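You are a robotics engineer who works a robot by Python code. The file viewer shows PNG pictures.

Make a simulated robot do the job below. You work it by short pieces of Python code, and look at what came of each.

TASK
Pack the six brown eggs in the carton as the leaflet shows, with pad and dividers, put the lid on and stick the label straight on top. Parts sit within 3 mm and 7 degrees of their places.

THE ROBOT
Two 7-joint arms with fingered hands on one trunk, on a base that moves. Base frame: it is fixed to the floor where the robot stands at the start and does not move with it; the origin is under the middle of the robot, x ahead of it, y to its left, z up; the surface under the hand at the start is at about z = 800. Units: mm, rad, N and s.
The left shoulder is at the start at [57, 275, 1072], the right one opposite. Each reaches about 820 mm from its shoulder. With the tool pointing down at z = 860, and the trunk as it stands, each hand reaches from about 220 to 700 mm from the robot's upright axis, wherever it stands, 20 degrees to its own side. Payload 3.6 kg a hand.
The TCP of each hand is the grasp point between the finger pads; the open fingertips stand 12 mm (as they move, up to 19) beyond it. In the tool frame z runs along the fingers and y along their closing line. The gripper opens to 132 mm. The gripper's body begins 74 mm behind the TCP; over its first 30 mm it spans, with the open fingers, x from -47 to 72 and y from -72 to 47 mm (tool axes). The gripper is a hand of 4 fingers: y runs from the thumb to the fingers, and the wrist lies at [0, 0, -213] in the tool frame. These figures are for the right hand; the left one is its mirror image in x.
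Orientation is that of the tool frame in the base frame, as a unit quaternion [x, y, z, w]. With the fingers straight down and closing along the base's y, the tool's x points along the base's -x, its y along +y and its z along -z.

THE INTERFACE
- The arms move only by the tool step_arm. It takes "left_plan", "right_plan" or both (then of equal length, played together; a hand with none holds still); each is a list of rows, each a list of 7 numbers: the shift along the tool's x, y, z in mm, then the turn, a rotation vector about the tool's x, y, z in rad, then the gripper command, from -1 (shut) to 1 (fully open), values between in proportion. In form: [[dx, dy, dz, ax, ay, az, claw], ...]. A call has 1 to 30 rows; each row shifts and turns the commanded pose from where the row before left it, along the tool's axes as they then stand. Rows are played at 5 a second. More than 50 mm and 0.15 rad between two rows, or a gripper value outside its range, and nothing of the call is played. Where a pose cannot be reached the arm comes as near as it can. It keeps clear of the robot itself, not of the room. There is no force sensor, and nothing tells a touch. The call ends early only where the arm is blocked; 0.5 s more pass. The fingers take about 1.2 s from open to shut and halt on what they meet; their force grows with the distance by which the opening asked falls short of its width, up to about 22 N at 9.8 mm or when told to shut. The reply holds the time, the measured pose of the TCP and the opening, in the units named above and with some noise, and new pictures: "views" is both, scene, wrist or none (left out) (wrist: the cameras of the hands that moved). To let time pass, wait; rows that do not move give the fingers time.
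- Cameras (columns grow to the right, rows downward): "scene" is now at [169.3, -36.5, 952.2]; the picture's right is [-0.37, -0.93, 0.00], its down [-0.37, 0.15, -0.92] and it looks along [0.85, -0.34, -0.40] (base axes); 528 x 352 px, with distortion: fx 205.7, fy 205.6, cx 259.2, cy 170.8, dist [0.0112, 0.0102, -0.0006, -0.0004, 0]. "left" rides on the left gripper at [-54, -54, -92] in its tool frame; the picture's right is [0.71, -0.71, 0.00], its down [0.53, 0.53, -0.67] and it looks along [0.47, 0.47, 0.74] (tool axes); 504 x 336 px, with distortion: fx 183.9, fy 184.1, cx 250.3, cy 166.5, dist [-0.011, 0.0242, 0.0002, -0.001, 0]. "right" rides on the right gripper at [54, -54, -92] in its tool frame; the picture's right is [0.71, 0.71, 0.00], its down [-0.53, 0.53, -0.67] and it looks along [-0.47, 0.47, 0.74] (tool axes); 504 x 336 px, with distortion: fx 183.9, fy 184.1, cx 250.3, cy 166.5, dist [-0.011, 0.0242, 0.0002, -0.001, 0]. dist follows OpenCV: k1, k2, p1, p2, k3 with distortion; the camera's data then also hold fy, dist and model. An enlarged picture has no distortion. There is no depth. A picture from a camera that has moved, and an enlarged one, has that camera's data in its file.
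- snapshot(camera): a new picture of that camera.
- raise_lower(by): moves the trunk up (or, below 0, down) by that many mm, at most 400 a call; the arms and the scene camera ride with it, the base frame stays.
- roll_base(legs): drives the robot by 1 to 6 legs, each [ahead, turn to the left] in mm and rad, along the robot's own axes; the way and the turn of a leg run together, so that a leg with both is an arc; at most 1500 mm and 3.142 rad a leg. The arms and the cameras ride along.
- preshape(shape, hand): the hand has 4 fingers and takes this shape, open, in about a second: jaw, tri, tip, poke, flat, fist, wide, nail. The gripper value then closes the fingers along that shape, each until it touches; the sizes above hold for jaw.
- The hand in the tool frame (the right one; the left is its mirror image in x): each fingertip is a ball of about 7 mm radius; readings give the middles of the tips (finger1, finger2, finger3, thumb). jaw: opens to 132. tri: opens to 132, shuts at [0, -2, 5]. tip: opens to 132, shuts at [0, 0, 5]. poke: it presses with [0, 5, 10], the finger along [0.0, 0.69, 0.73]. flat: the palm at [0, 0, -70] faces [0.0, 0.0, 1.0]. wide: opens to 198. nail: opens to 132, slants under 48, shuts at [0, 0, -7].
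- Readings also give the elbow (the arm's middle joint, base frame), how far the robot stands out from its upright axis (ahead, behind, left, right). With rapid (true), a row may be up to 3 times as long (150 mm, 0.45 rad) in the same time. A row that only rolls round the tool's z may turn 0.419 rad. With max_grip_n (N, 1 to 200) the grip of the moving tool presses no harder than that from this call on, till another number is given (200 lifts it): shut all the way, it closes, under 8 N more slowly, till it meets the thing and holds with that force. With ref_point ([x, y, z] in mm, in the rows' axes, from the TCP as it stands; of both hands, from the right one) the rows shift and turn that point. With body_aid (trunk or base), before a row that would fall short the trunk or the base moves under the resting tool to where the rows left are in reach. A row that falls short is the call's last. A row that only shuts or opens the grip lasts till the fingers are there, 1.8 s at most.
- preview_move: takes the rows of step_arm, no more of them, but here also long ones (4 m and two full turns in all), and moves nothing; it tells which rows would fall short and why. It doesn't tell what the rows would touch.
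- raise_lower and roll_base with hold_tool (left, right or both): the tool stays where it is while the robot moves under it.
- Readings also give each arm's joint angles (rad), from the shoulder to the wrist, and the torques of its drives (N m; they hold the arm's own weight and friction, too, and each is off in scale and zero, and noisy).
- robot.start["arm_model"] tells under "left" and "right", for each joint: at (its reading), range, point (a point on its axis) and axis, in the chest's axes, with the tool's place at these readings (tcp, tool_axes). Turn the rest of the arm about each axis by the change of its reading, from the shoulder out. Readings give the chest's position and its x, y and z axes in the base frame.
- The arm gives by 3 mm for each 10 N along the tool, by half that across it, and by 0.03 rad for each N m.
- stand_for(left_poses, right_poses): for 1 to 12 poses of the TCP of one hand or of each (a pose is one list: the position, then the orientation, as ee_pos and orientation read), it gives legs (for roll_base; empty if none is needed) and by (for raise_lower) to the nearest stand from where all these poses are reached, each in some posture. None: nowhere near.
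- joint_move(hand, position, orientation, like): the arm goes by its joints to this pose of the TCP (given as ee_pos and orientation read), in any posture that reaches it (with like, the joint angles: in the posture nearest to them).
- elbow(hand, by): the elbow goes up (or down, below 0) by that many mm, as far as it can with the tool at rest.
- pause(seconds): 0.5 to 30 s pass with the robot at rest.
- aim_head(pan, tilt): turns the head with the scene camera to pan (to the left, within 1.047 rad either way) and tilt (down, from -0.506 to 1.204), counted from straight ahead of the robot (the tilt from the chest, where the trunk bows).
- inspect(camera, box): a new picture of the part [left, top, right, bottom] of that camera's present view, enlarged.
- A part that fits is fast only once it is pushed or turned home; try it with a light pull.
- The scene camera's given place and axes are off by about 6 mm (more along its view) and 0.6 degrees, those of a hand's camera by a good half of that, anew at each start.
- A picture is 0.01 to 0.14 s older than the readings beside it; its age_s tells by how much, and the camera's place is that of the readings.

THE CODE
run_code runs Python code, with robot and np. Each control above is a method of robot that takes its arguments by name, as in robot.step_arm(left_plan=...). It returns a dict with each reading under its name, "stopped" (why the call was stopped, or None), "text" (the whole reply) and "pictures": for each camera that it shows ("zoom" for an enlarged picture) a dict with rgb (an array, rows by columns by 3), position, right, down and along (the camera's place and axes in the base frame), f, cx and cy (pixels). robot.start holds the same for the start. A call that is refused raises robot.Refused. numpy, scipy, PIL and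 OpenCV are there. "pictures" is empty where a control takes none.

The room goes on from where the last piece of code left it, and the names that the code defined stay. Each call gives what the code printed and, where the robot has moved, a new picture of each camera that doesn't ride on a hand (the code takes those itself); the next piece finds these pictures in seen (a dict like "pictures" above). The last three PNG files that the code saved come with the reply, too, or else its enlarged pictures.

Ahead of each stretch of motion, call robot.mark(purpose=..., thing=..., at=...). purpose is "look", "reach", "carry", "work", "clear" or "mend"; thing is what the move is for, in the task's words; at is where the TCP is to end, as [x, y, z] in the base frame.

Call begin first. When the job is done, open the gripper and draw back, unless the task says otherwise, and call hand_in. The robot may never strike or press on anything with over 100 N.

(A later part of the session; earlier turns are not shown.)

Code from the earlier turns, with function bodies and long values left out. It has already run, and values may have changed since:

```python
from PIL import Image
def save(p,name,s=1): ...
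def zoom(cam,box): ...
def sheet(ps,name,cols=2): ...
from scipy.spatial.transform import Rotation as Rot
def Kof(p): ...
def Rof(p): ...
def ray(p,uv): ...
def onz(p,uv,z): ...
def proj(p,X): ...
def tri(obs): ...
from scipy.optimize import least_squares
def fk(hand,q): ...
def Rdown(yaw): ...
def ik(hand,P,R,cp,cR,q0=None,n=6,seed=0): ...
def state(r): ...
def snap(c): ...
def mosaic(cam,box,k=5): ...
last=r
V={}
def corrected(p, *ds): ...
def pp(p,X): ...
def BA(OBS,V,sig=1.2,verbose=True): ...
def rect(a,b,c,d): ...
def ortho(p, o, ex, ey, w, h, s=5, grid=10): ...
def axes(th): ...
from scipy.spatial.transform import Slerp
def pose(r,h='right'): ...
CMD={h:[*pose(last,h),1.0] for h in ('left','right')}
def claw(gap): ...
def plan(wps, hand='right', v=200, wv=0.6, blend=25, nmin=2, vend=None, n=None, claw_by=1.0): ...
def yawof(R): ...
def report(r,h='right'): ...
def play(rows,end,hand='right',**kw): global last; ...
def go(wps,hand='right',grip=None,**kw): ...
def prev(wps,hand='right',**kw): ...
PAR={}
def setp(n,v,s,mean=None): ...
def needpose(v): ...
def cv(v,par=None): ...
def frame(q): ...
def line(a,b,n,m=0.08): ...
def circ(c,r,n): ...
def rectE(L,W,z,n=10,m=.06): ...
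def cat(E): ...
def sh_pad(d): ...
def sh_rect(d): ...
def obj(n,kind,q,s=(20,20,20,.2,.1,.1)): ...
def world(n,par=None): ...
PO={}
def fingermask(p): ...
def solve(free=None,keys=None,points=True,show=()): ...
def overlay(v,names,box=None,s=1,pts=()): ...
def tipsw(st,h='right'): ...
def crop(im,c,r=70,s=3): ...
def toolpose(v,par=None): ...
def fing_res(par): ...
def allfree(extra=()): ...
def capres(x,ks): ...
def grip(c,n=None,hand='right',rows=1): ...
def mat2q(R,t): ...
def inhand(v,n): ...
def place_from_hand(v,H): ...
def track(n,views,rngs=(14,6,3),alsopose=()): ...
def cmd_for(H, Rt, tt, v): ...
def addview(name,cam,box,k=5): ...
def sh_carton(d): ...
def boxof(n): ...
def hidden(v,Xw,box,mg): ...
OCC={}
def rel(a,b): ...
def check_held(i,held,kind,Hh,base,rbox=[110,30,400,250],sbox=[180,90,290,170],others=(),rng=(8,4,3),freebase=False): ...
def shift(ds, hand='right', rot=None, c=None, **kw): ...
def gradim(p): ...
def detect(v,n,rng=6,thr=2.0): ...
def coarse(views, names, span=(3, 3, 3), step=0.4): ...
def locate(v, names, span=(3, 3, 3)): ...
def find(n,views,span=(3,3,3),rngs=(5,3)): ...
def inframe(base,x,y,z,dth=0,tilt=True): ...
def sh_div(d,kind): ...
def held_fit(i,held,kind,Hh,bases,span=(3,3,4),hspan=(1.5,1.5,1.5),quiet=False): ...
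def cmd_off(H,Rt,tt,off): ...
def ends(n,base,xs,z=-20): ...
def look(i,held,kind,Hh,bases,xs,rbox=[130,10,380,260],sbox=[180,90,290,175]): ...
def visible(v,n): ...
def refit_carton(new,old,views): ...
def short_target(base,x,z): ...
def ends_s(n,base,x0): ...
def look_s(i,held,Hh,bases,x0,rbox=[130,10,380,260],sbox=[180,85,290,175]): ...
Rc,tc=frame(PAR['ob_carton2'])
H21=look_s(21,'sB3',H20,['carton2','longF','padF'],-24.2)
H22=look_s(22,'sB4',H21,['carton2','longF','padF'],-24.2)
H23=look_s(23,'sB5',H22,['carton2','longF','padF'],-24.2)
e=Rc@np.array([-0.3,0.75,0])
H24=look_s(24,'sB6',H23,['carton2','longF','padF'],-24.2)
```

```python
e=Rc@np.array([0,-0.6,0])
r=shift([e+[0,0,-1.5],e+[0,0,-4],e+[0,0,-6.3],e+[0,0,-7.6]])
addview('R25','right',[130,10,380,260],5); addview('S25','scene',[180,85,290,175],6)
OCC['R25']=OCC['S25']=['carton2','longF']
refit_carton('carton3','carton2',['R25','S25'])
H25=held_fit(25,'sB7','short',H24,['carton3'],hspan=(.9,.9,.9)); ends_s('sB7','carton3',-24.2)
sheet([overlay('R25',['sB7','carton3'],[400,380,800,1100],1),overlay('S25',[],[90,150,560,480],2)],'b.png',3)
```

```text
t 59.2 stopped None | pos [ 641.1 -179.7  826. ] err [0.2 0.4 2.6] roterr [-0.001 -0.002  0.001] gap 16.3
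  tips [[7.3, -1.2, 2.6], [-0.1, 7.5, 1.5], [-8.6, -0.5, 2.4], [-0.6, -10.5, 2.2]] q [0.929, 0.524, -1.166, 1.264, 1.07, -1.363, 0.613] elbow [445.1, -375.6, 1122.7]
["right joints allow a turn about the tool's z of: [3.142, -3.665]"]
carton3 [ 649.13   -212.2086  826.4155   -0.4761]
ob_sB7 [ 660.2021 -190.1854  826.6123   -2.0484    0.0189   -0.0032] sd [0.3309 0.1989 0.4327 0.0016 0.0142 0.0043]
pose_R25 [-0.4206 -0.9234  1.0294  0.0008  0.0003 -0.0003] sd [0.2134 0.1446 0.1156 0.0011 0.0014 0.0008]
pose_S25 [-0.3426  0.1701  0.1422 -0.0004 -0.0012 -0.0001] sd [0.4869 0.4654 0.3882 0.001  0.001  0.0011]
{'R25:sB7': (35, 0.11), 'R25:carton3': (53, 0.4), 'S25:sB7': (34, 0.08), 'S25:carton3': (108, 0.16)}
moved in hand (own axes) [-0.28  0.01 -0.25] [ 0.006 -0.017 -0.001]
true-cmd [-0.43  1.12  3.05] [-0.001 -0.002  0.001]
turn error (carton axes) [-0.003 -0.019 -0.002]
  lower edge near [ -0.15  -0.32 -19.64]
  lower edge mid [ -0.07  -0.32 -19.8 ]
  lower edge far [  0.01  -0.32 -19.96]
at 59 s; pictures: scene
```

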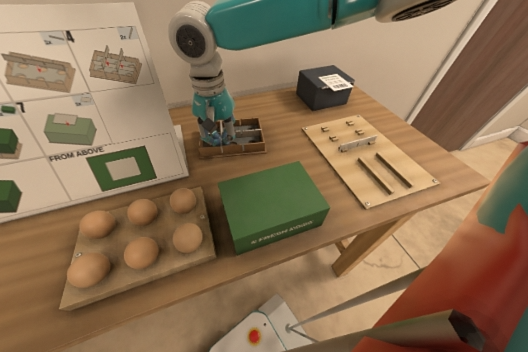

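```python
robot.mark(purpose='clear',thing='first short divider',at=[641,-180,865])
r=shift([[0,0,0.5],[0,0,2.5],[0,0,8]],c=claw(21))
Rs,ts=frame(PAR['ob_shortA0']); g=ts+Rs@[24.0,0,1.9]-np.array([-0.6,0.1,2.7]); Rg=Rdown(PAR['ob_shortA0'][3]+np.pi/4)
p0=CMD['right'][0]; R0c=CMD['right'][1]; Rm=Slerp([0,1],Rot.from_matrix([R0c,Rg]))(0.03).as_matrix()
robot.mark(purpose='reach',thing='second short divider',at=[float(a) for a in g])
r=go([(p0+[0,-3,40],Rm,None),(p0*.6+g*.4+[20,-20,55],Slerp([0,1],Rot.from_matrix([R0c,Rg]))(0.42).as_matrix(),None),(g+[0,0,40],Rg,claw(25)),(g,None,None)],v=170,wv=.7,blend=16)
addview('R26','right',[130,10,380,260],5); addview('S26','scene',[180,80,410,180],6)
OCC['R26']=OCC['S26']=['shortA0']
for v in('R26','S26'): print(locate(v,['shortA0'],(3,3,4)))
p,R=toolpose('R26'); print('tool in divider frame',Rs.T@(p-ts),Rot.from_matrix(R@Rg.T).as_rotvec())
Image.fromarray(overlay('R26',['shortA0'],None,.8)).save('r.png'); save(V['S26'][0],'s2.png')
```

```text
t 60.6 stopped None | pos [ 640.4 -180.7  833.1] err [-0.5 -0.6  1.7] roterr [-0.001 -0.002  0.001] gap 20.1
  tips [[9.8, 0.2, 1.3], [0.5, 9.4, 2.8], [-11.2, -0.5, 1.9], [-0.6, -11.7, 3.4]] q [0.932, 0.536, -1.161, 1.29, 1.075, -1.379, 0.623] elbow [445.0, -376.2, 1123.0]
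["right joints allow a turn about the tool's z of: [3.142, -3.665]"]
t 65.1 stopped None | pos [ 450.  -469.   826.6] err [ 0.9 -1.6  3.7] roterr [ 0.004 -0.001  0.   ] gap 25.1
  tips [[18.8, -0.7, 5.1], [0.0, 18.6, 5.1], [-19.1, 0.5, 4.7], [0.1, -19.3, 5.9]] q [0.543, 1.47, -1.299, 1.895, 1.208, -0.855, -1.405] elbow [267.6, -580.5, 1236.0]
["right joints allow a turn about the tool's z of: [4.538, -1.571]"]
[-0.881  1.138  0.17  -0.001 -0.001  0.   ]
[-0.203  0.155  0.084 -0.001 -0.001  0.   ]
tool in divider frame [24.377  1.798  2.842] [ 0.002 -0.001  0.001]
at 65 s; pictures: scene, r.png, s2.png
```

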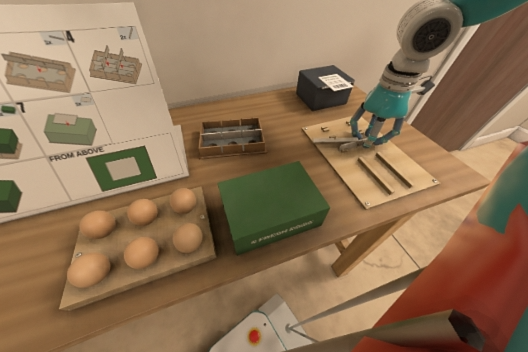

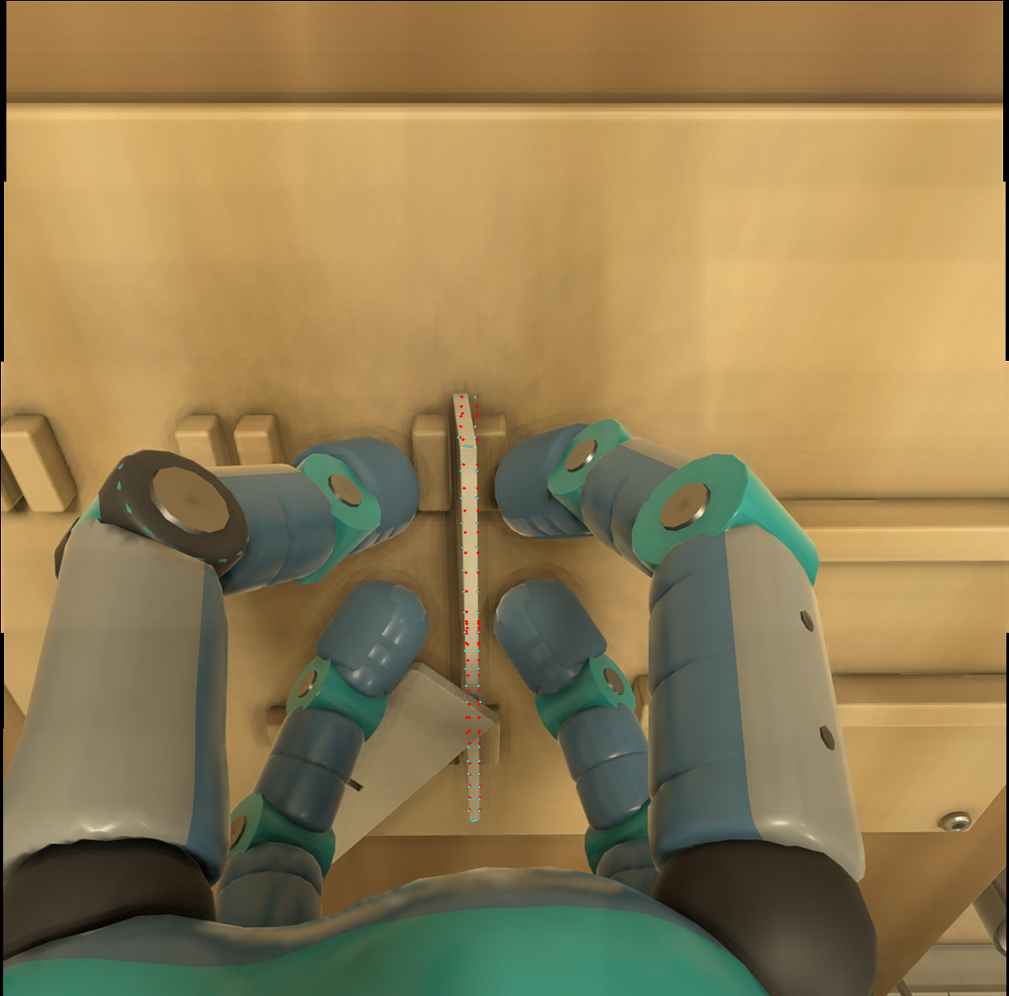

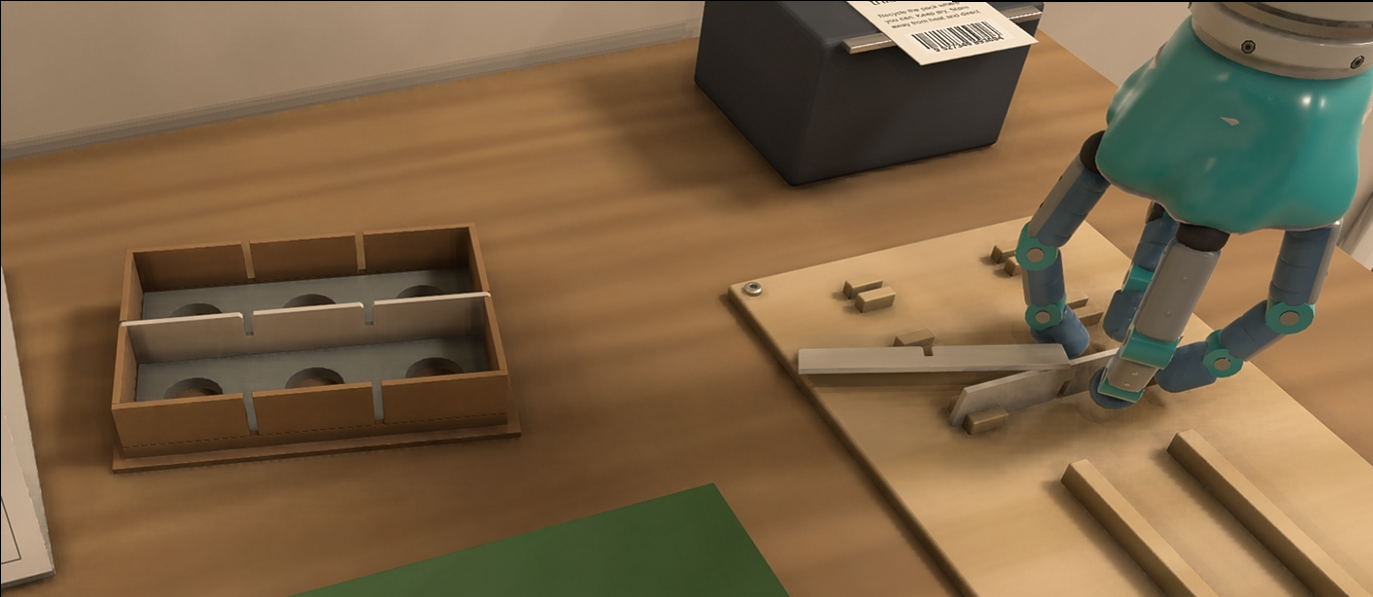

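```python
addview('S26b','scene',[300,110,388,168],6); V['S26b']=(V['S26b'][0],'scene','S26')
addview('R26b','right',[170,150,290,250],6); V['R26b']=(V['R26b'][0],'right','R26')
save(V['S26b'][0],'s2.png',3); save(V['R26b'][0],'r.png',2)
print(V['S26b'][0]['rgb'].shape,V['R26b'][0]['rgb'].shape)
```

```text
(352, 526, 3) (599, 726, 3)
at 65 s; pictures: s2.png, r.png
```

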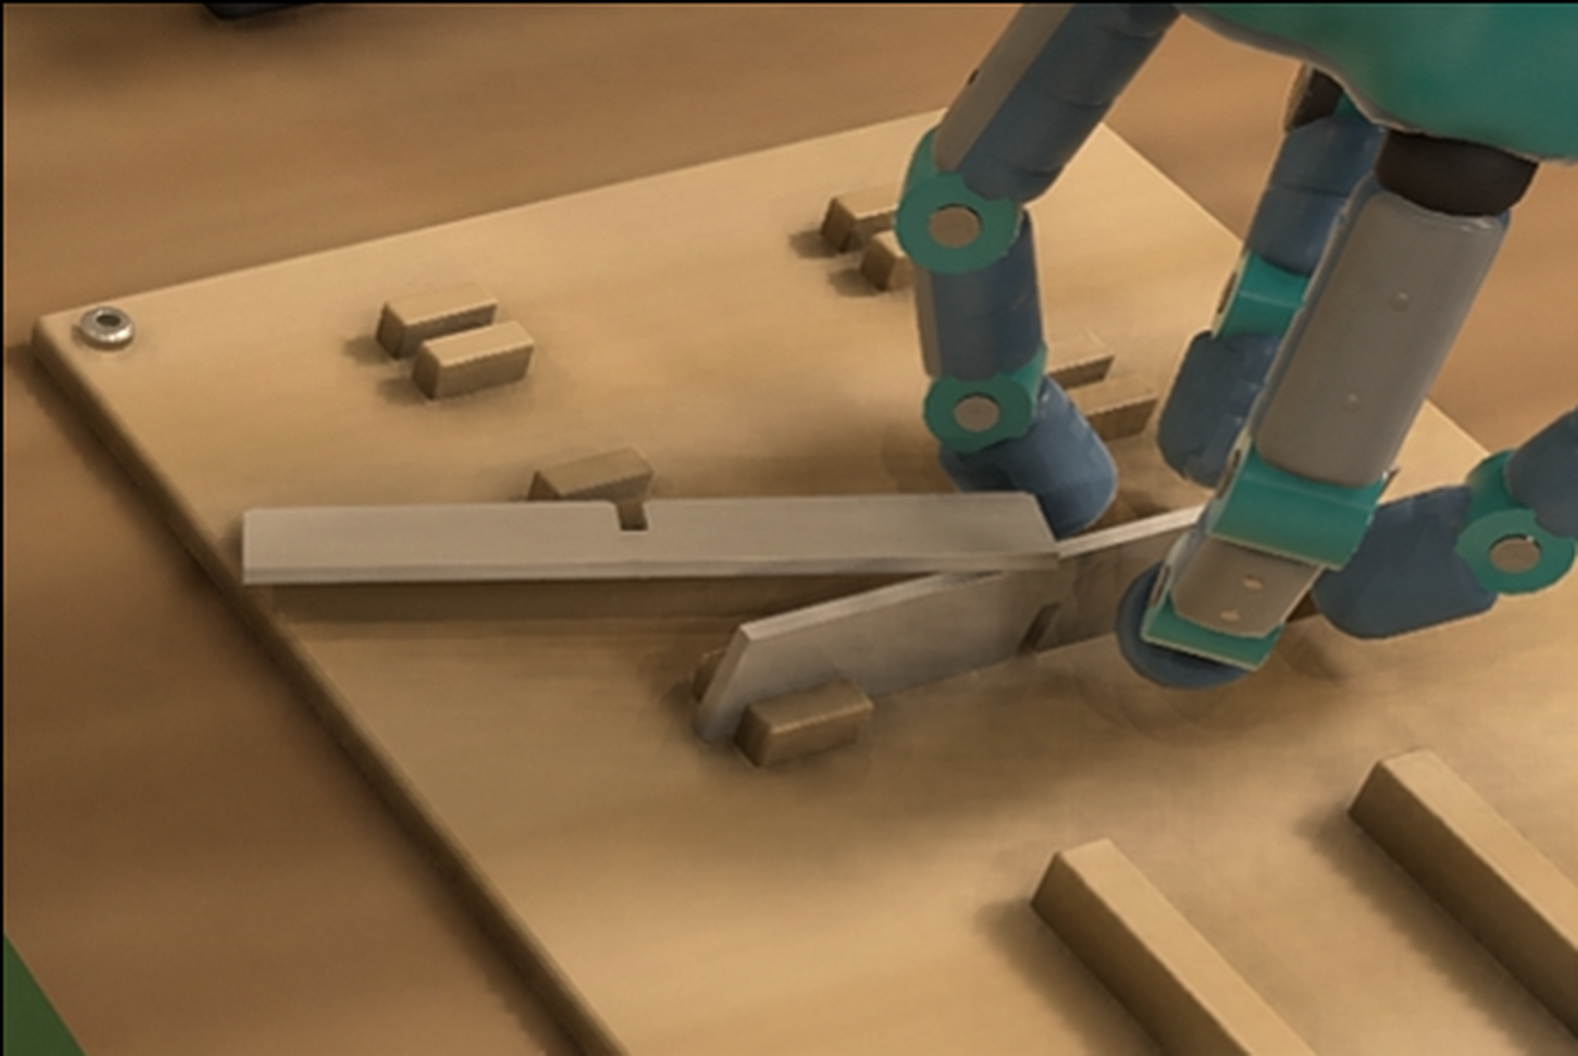

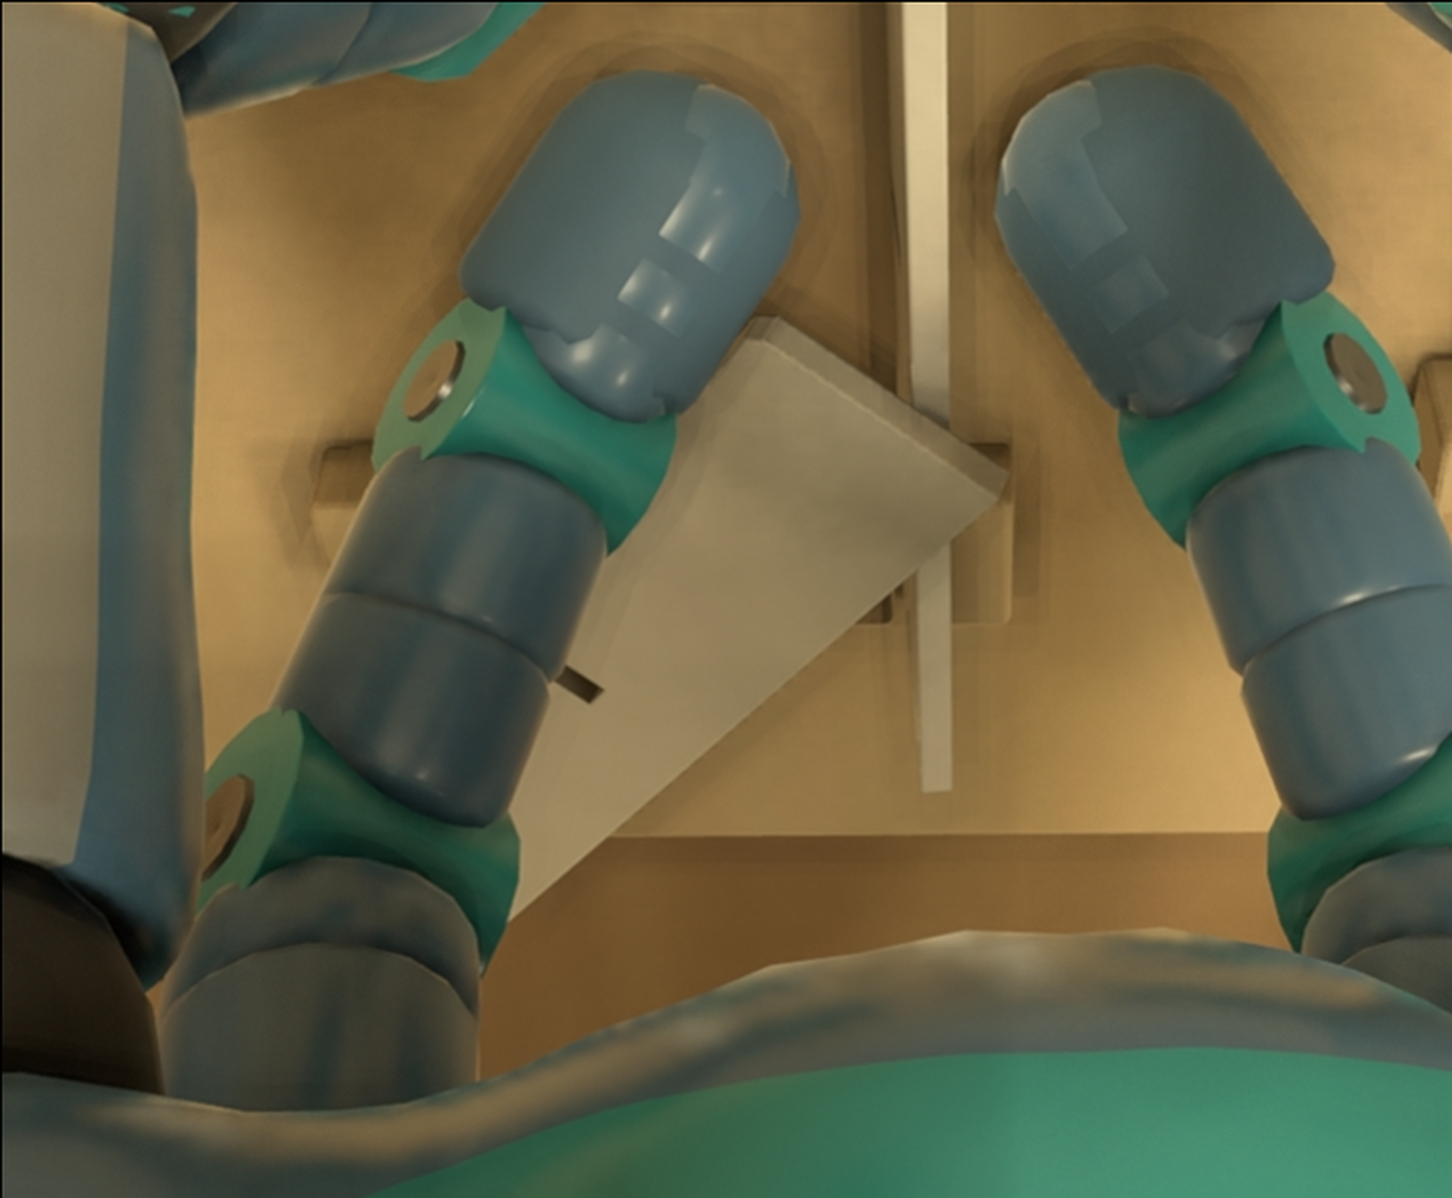

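```python
PAR['pose_R26'][:]=0; PAR['pose_S26'][:]=0
PO2=[((50.16,1.27,-20),'S26b',(1030/3,493/3)),((50.16,1.27,-20),'R26b',(762/2,341/2)),((50.16,1.27,0),'S26b',(1058/3,553/3)),((50.16,1.27,0),'R26b',(1000/2,497/2)),((-50.16,1.27,-20),'S26b',(245/3,510/3)),((-50.16,1.27,0),'S26b',(243/3,568/3))]
def f(q):
    R,t=frame(q); return np.concatenate([pp(cv(v),t+R@np.array(x))-uv for x,v,uv in PO2])
s=least_squares(f,[480,-390,815,-0.8,np.pi/2,0]); print(s.x,s.fun.round(1))
obj('Bf','short',s.x,(5,5,5,.2,.2,.2))
obj('shortA1','short',[*PAR['ob_shortA0'],0.03,0],(1.5,.7,.1,.01,.1,.002))
OCC['S26']=OCC['S26b']=OCC['R26']=OCC['R26b']=['Bf','shortA1','carton3','longF']
for n,q in [('carton4','carton3')]: obj(n,'carton',PAR['ob_'+q].copy(),(2,2,.02,.02))
PO['scrFL']['S26']=(753,288)
detect('S26','label0',4); solve(['pose_S26'],[('S26','label0')],points=False)
find('carton4',['S26'],(3,3,0))
for g in(8,5,3):
    for v in('S26b','R26b','R26'):
        for n in('Bf','shortA1'): detect(v,n,g)
    solve(['ob_Bf','ob_shortA1','pose_R26','pose_S26'],[(v,n) for v in('S26b','R26b','R26') for n in('Bf','shortA1')]+[('S26','label0')],points=False,show=('ob','pose') if g==3 else ())
RB,tB=frame(PAR['ob_Bf']); RA,tA=frame(PAR['ob_shortA0']); print(RB)
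for x in(-50,-25,0,25,50):
    print(x,'top edge',(RA.T@(tB+RB@[x,0,0]-tA)).round(1),'slot edge',(RA.T@(tB+RB@[x,0,-20]-tA)).round(1))
p,R=toolpose('R26'); print('tool',RA.T@(p-tA)); print('tips',(np.array(last['right_fingertips'])@R.T+p-tA)@RA)
sheet([overlay('S26b',['Bf','shortA1'],[60,120,420,280],2.4),overlay('R26b',['Bf','shortA1'],[200,100,560,480],1.4)],'a.png')
```

```text
[ 486.245 -400.622  816.753   -0.66     1.299   -0.252] [ 0.9 -0.1 -2.6 -1.8 -0.7  1.8  2.3  2.   0.1 -0.8 -0.3  0.8]
carton4 [ 649.2255 -213.6523  826.4155   -0.4789] [('S26', 130)]
ob_Bf [ 485.9058 -399.9976  818.1101   -0.6592    1.2687   -0.2235] sd [0.2853 0.352  0.2018 0.003  0.0074 0.003 ]
ob_shortA1 [ 453.695  -443.6155  823.6372   -0.266     0.0719   -0.0005] sd [0.2649 0.3362 0.097  0.0019 0.0062 0.0018]
pose_R26 [ 0.1628  0.1809 -0.8391 -0.0009  0.0003 -0.0001] sd [0.3351 0.344  0.4337 0.0018 0.0017 0.0019]
pose_S26 [ 0.0866 -0.0577  0.3522  0.0001 -0.0002  0.0005] sd [0.5173 0.5169 0.5424 0.001  0.001  0.0014]
{'S26b:Bf': (76, 0.33), 'S26b:shortA1': (53, 0.32), 'R26b:Bf': (34, 0.09), 'R26b:shortA1': (23, 0.41), 'R26:Bf': (32, 0.07), 'R26:shortA1': (43, 0.36), 'S26:label0': (28, 0.06)}
[[-0.697  0.313 -0.646]
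 [-0.698 -0.087  0.711]
 [ 0.167  0.946  0.279]]
-50 top edge [-93.7  42.6 -13.9] slot edge [-83.4  58.8 -19.4]
-25 top edge [-72.3  30.4  -9.7] slot edge [-62.   46.6 -15.3]
0 top edge [-50.8  18.2  -5.5] slot edge [-40.5  34.5 -11.1]
25 top edge [-29.4   6.1  -1.4] slot edge [-19.1  22.3  -7. ]
50 top edge [-8.  -6.1  2.8] slot edge [ 2.3 10.1 -2.8]
tool [25.807  0.574  2.916]
tips [[ 39.619 -12.193  -2.202]
 [ 12.679 -12.612  -2.158]
 [ 11.908  13.691  -1.766]
 [ 39.482  14.182  -3.01 ]]
at 65 s; pictures: a.png
```

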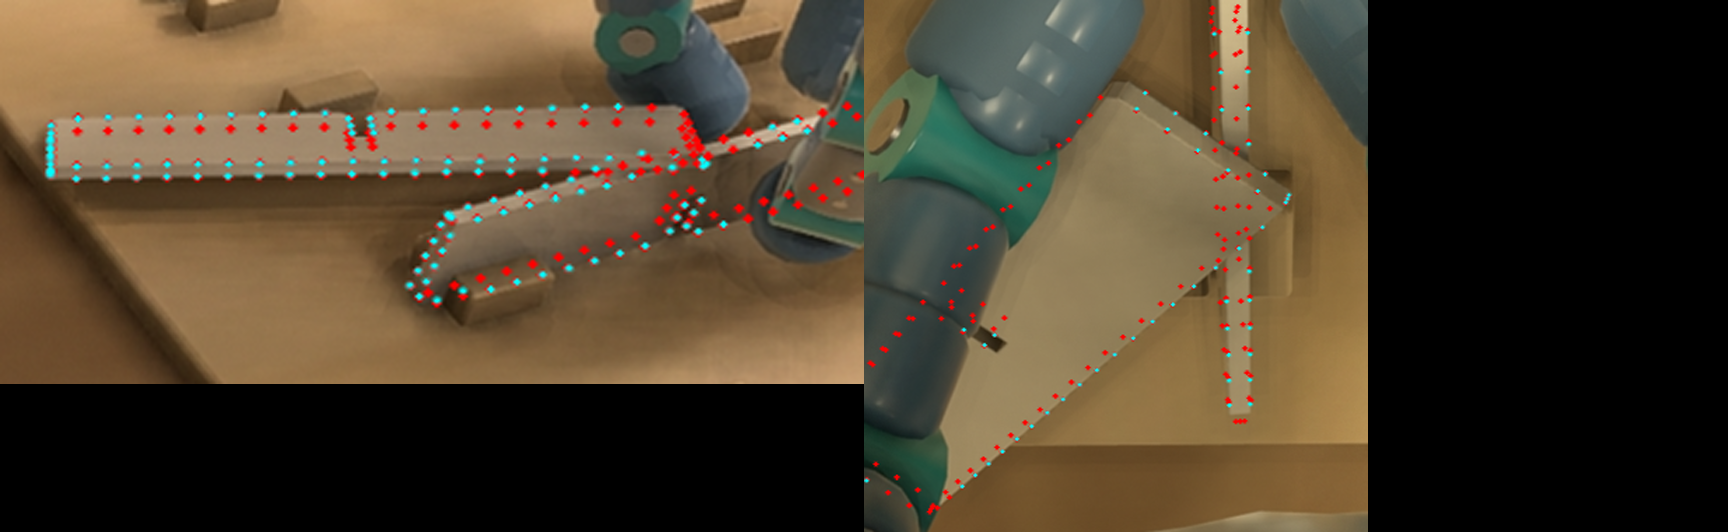

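```python
RB,tB=frame(PAR['ob_Bf'])
Rg=np.array([RB[:,0],RB[:,2],-RB[:,1]]).T; print(np.linalg.det(Rg))
gp=tB+RB@[45.0,5.0,-10]     # TCP: tips' middles in the plate's mid-plane
p,R=toolpose('R26'); off=p-CMD['right'][0]; print(off,gp)
robot.mark(purpose='mend',thing='fallen short divider',at=[float(a) for a in gp])
p0=CMD['right'][0]
W=[(p0+[0,0,28],None,None),(gp-off+RB[:,1]*48,Rg,None)]
prev(W,v=100,blend=10); r=go(W,v=100,blend=10)
r=robot.preshape(shape='tip',hand='right'); last=r; CMD['right'][2]=1.0; report(r)
addview('R27','right',[100,10,400,270],4); addview('S27','scene',[290,70,430,180],6)
save(V['R27'][0],'r.png'); save(V['S27'][0],'s2.png')
```

```text
1.0000000000000004
[-0.525 -1.795  3.716] [ 462.582 -438.945  827.549]
8 [ 8.265  1.7   14.337  0.057  0.045  0.053]
every row is in reach
right fingertips at the last pose, as now bent (base frame): [[463.0, -455.0, 869.0], [464.0, -429.0, 871.0], [490.0, -429.0, 863.0], [489.0, -456.0, 861.0]]
t 67.0 stopped None | pos [ 479.4 -442.4  870.8] err [ 1.3 -1.1  1.6] roterr [ 0.006  0.003 -0.   ] gap 25.2
  tips [[18.8, -0.7, 5.1], [0.0, 18.6, 5.1], [-19.1, 0.5, 4.7], [0.1, -19.3, 5.9]] q [0.747, 1.335, -1.264, 1.665, 1.642, -1.272, -1.904] elbow [317.8, -562.5, 1227.7]
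["right joints allow a turn about the tool's z of: [4.887, -1.047]"]
t 67.9 stopped None | pos [ 479.1 -442.2  870.9] err [ 1.  -0.9  1.7] roterr [ 0.002 -0.001 -0.004] gap 132.3
  tips [[88.5, -0.6, -3.2], [0.0, 71.5, 6.3], [-92.1, -0.4, -7.3], [-0.7, -72.5, 5.6]] q [0.747, 1.335, -1.264, 1.667, 1.639, -1.271, -1.899] elbow [319.6, -562.1, 1227.1]
at 68 s; pictures: scene, r.png, s2.png
```

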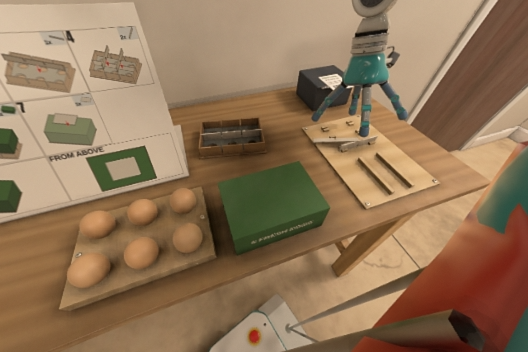

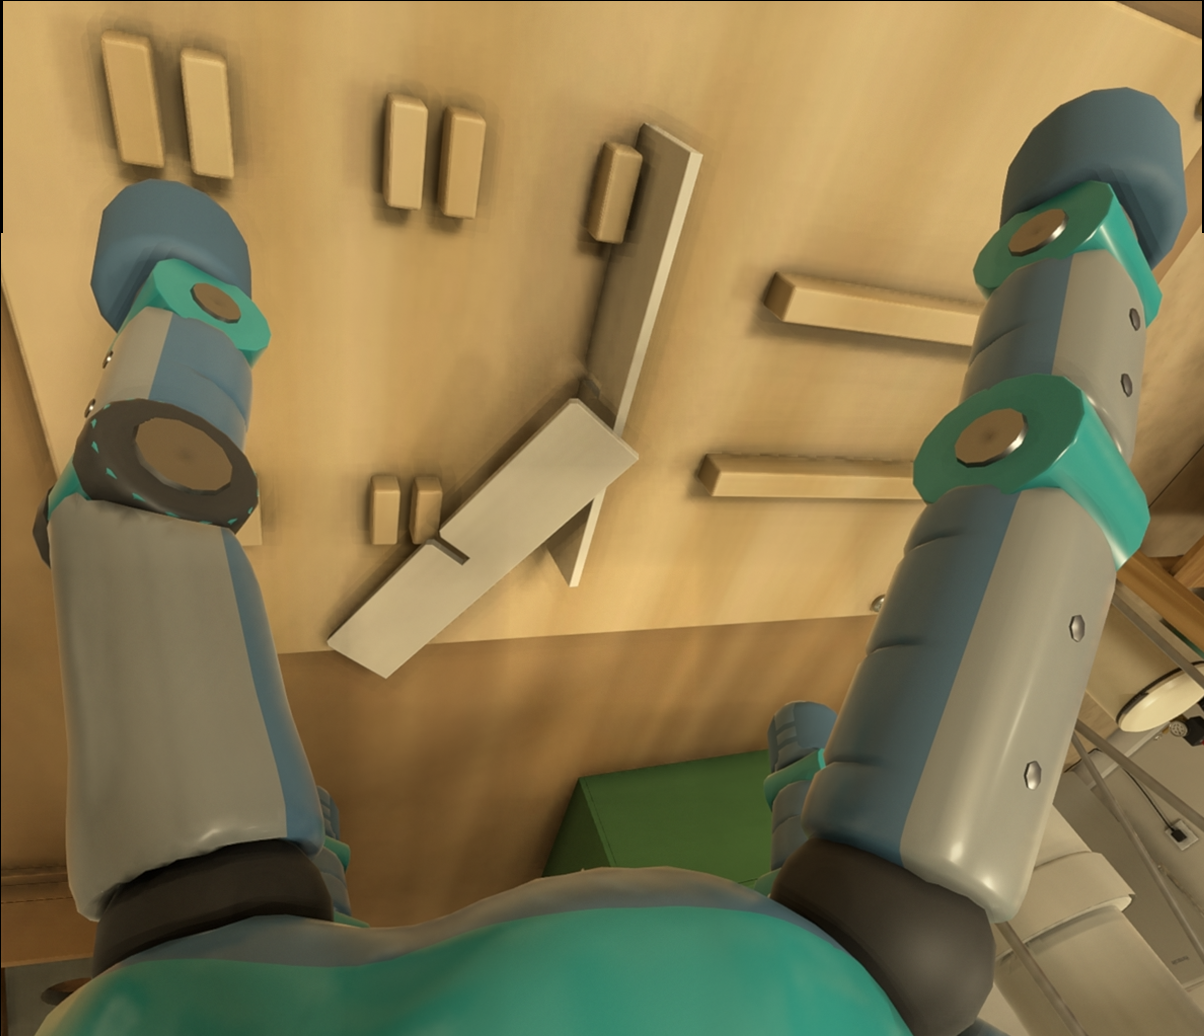

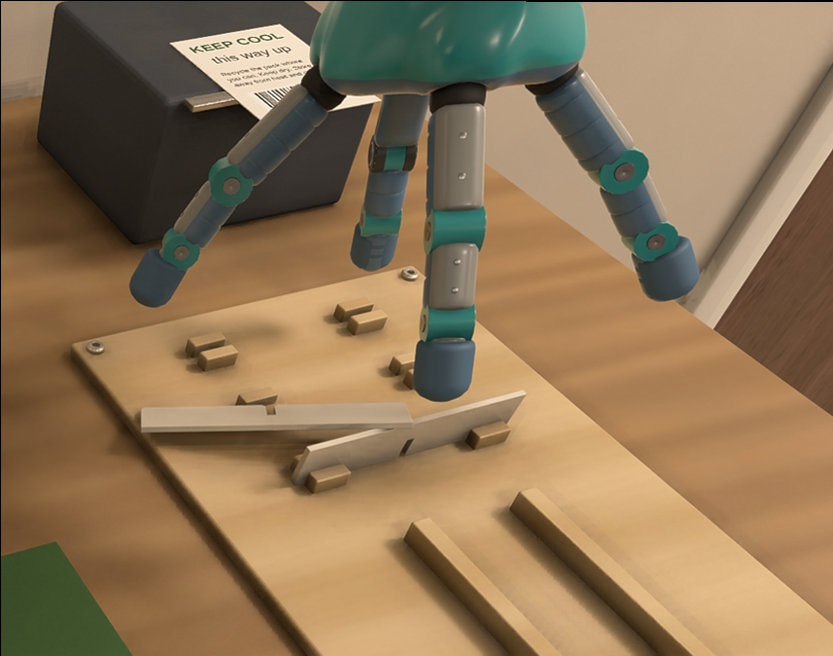

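```python
OCC['R27']=OCC['S27']=['Bf','shortA1']
for v in('R27','S27'): locate(v,['Bf','shortA1'],(3,3,3))
vs=('S26b','R26b','R26','R27','S27')
for g in(4,3):
    for v in vs:
        for n in('Bf','shortA1'): detect(v,n,g)
    solve(['ob_Bf','ob_shortA1','pose_R26','pose_S26','pose_R27','pose_S27'],[(v,n) for v in vs for n in('Bf','shortA1')]+[('S26','label0')],points=False,show=('ob','pose') if g==3 else ())
RB,tB=frame(PAR['ob_Bf']); Rg=np.array([RB[:,0],RB[:,2],-RB[:,1]]).T
def toolin(v,n):
    p,R=toolpose(v); Ro,to=frame(PAR['ob_'+n]); print('tool in',n,(Ro.T@(p-to)).round(2),'tips',((np.array(V[v][0]['st']['right_fingertips'])@R.T+p-to)@Ro).round(1).tolist())
def cmd_to(v,pt,Rt=None):
    p,R=toolpose(v); c=V[v][0]['cmd']; return c[0]+(pt-p),(c[1] if Rt is None else Rt@R.T@c[1])
toolin('R27','Bf')
cp_,cR_=cmd_to('R27',tB+RB@[45,5+11,-10],Rg)
r=go([(cp_+RB[:,1]*10,cR_,claw(32)),(cp_,None,None)],v=40,n=7,blend=4)
addview('R28','right',[130,40,380,260],5); addview('S28','scene',[290,70,430,180],6)
OCC['R28']=OCC['S28']=['Bf','shortA1']
for v in('R28','S28'): print(locate(v,['Bf','shortA1'],(3,3,3)))
toolin('R28','Bf')
Image.fromarray(overlay('R28',['Bf'],None,.9,pts=[toolpose('R28')[0]+toolpose('R28')[1]@np.array(t) for t in last['right_fingertips']])).save('r.png'); save(V['S28'][0],'s2.png')
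```

```text
ob_Bf [ 485.4023 -399.6121  818.6937   -0.655     1.2661   -0.2274] sd [0.2485 0.2659 0.1339 0.0022 0.0049 0.0022]
ob_shortA1 [ 453.1576 -443.8401  823.641    -0.2678    0.0884   -0.0001] sd [0.2374 0.2699 0.0944 0.0013 0.0039 0.0015]
pose_R26 [ 0.636   0.8938 -0.3636 -0.0015  0.0002  0.0006] sd [0.3014 0.2947 0.3332 0.0016 0.0015 0.0015]
pose_S26 [ 0.1729 -0.0565  0.0414 -0.0005  0.0002 -0.0005] sd [0.5061 0.5003 0.5172 0.0009 0.001  0.0012]
pose_R27 [-1.3753 -0.3966  0.2895  0.0007 -0.0013 -0.0007] sd [0.3229 0.3345 0.25   0.0017 0.0016 0.0015]
pose_S27 [ 0.1174  0.0764  0.121  -0.0002  0.0001 -0.0003] sd [0.4961 0.5101 0.5134 0.0011 0.001  0.0013]
{'S26b:Bf': (76, 0.24), 'S26b:shortA1': (53, 0.2), 'R26b:Bf': (33, 0.09), 'R26b:shortA1': (28, 0.17), 'R26:Bf': (32, 0.1), 'R26:shortA1': (49, 0.16), 'R27:Bf': (79, 0.09), 'R27:shortA1': (67, 0.19), 'S27:Bf': (82, 0.22), 'S27:shortA1': (76, 0.14), 'S26:label0': (28, 0.1)}
tool in Bf [ 43.52  50.79 -10.97] tips [[132.0, 53.3, -11.3], [43.2, 44.4, 60.5], [-48.5, 58.9, -11.7], [43.0, 45.2, -83.5]]
t 69.8 stopped None | pos [ 465.6 -440.3  839.1] err [ 0.1 -1.6  2.2] roterr [-0.002 -0.     0.001] gap 38.6
  tips [[95.7, -0.3, -8.2], [-0.3, 23.8, 5.0], [-93.2, 0.1, -7.0], [-0.2, -29.0, 5.5]] q [0.737, 1.302, -1.335, 1.646, 1.609, -1.201, -1.897] elbow [321.5, -560.8, 1213.2]
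["right joints allow a turn about the tool's z of: [4.887, -1.047]"]
[ 0.656  0.013 -0.952 -0.001  0.001 -0.001]
[ 0.146  0.074  0.142 -0.     0.    -0.   ]
tool in Bf [ 45.5   16.31 -10.92] tips [[141.2, 24.9, -11.4], [45.3, 11.3, 12.9], [-47.7, 22.9, -10.6], [45.2, 10.8, -39.9]]
at 70 s; pictures: scene, r.png, s2.png
```

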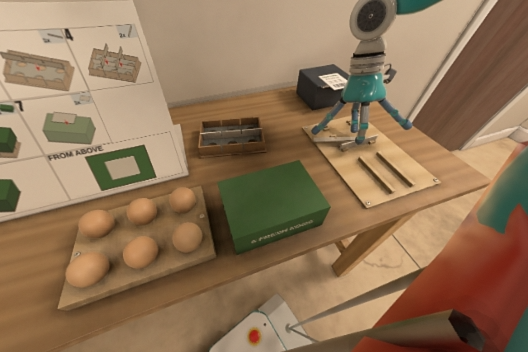

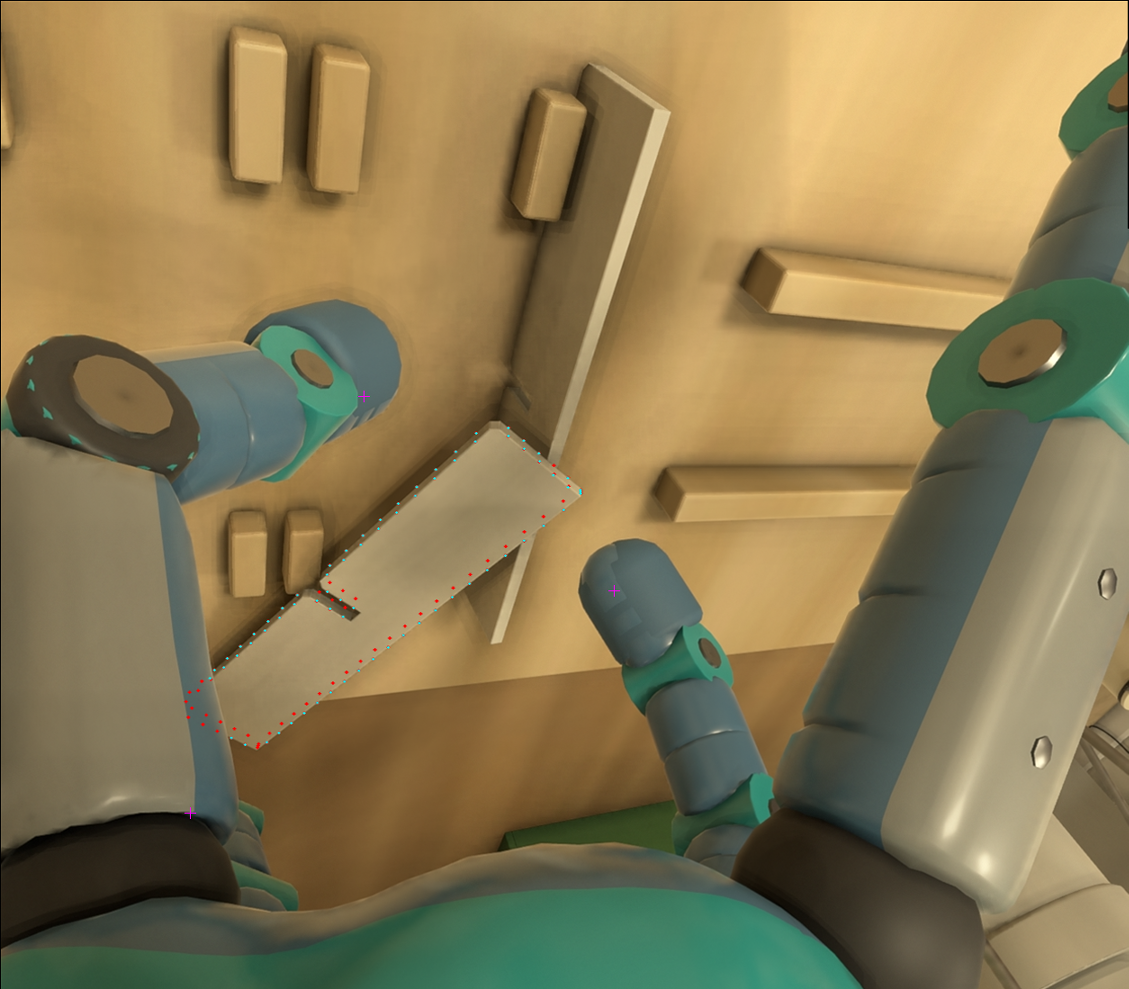

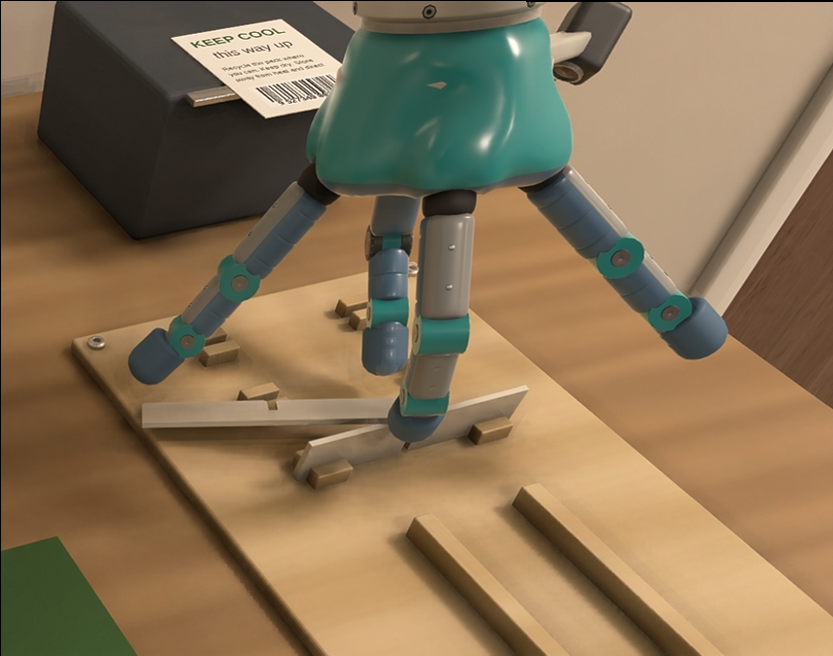

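```python
cp_,cR_=cmd_to('R28',tB+RB@[45.3,6.3,-10],Rg)
r=go([(cp_,cR_,None)],v=22)
addview('R29','right',[130,40,380,260],5); addview('S29','scene',[290,70,430,180],6)
OCC['R29']=OCC['S29']=['Bf','shortA1']
for v in('R29','S29'): print(locate(v,['Bf','shortA1'],(3,3,3)))
toolin('R29','Bf')
Image.fromarray(overlay('R29',['Bf'],[200,200,900,850],1.2,pts=[toolpose('R29')[0]+toolpose('R29')[1]@np.array(t) for t in last['right_fingertips']])).save('r.png'); save(V['S29'][0],'s2.png')
```

```text
t 71.1 stopped None | pos [ 462.1 -436.5  829.2] err [0.3 0.5 1.5] roterr [-0.003  0.003  0.004] gap 30.6
  tips [[95.7, -0.3, -8.2], [-0.6, 22.4, 4.9], [-93.2, 0.1, -7.0], [0.4, -21.7, 5.3]] q [0.721, 1.286, -1.34, 1.641, 1.593, -1.183, -1.89] elbow [320.8, -557.2, 1207.5]
["right joints allow a turn about the tool's z of: [4.887, -1.047]"]
[ 0.479  0.163 -0.596 -0.001  0.    -0.001]
[ 0.114  0.074  0.044 -0.     0.    -0.001]
tool in Bf [44.97  5.72 -9.15] tips [[140.6, 14.4, -9.7], [44.5, 0.8, 13.3], [-48.3, 12.3, -8.8], [45.3, 0.4, -30.9]]
at 71 s; pictures: scene, r.png, s2.png
```

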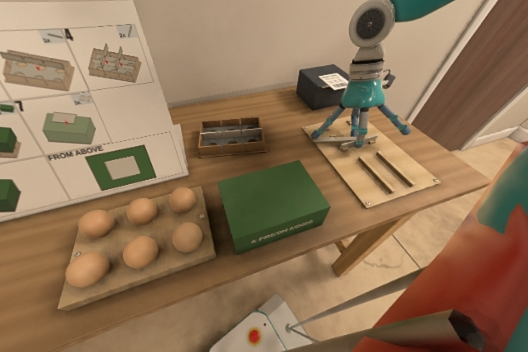

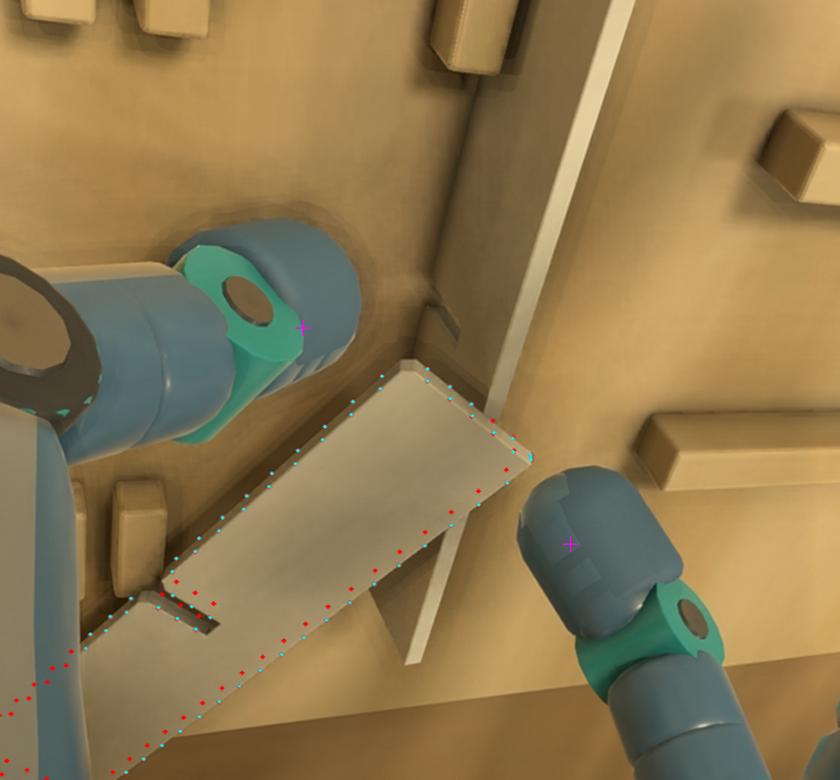

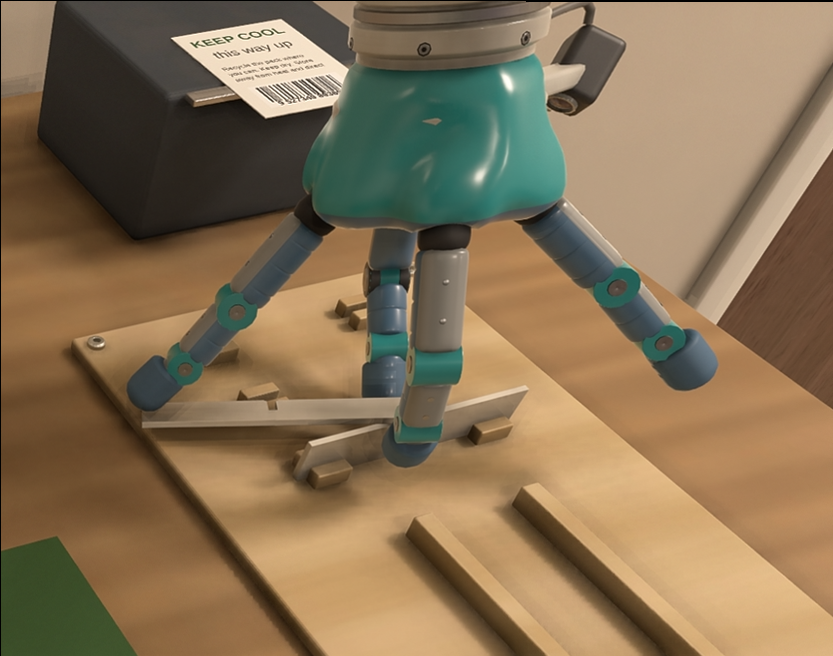

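```python
r=grip(-1,6)
addview('R30','right',[130,40,380,260],5); addview('S30','scene',[290,70,430,180],6)
save(V['R30'][0],'r.png',.9); save(V['S30'][0],'s2.png')
```

```text
t 72.4 stopped None | pos [ 462.3 -436.5  829.5] err [0.5 0.5 1.8] roterr [-0.003  0.003  0.004] gap 0.0
  tips [[95.6, 0.6, -10.4], [-0.4, 8.2, 7.3], [-93.2, 0.1, -7.0], [-0.1, -7.2, 6.7]] q [0.721, 1.286, -1.34, 1.641, 1.593, -1.183, -1.89] elbow [320.8, -557.2, 1207.5]
["right joints allow a turn about the tool's z of: [4.887, -1.047]"]
at 72 s; pictures: scene, r.png, s2.png
```

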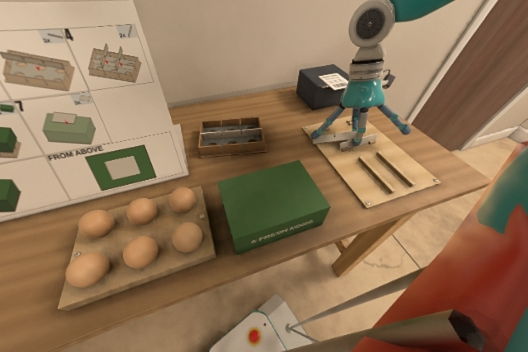

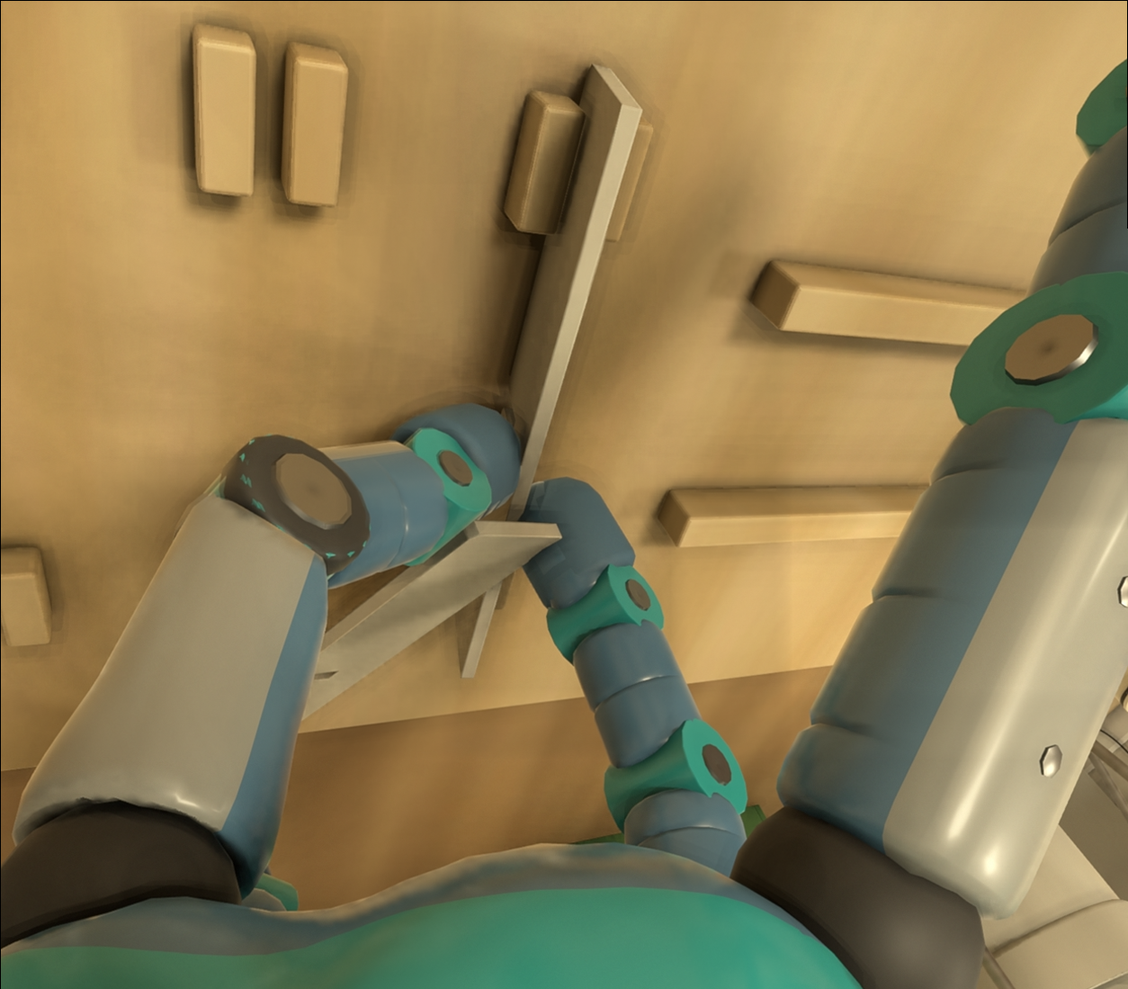

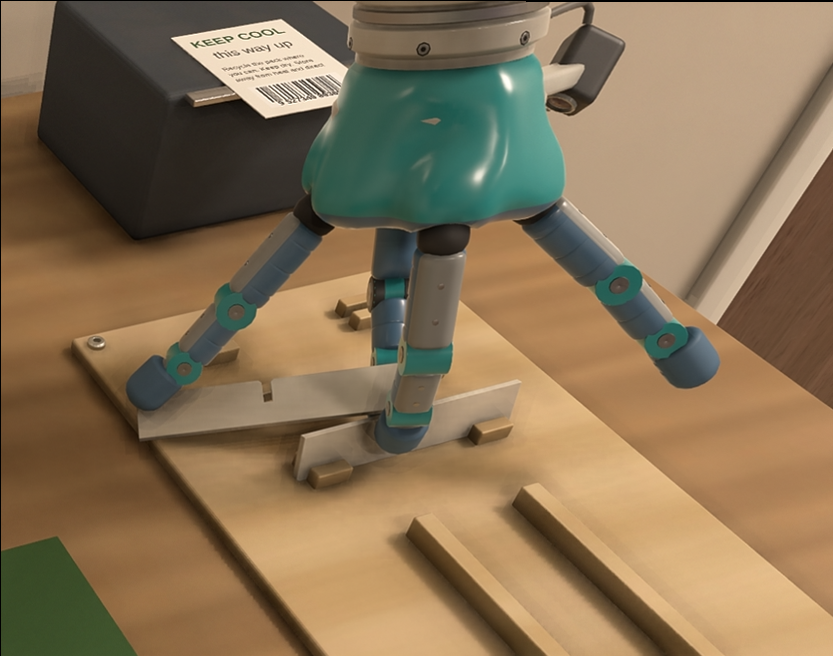

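```python
print(V['R30'][0]['rgb'].shape)
addview('S30b','scene',[305,115,393,173],6); V['S30b']=(V['S30b'][0],'scene','S30')
addview('R30b','right',[185,115,285,200],6); V['R30b']=(V['R30b'][0],'right','R30')
save(V['S30b'][0],'s2.png',3); save(V['R30b'][0],'r.png',2)
```

```text
(1099, 1254, 3)
at 72 s; pictures: s2.png, r.png
```

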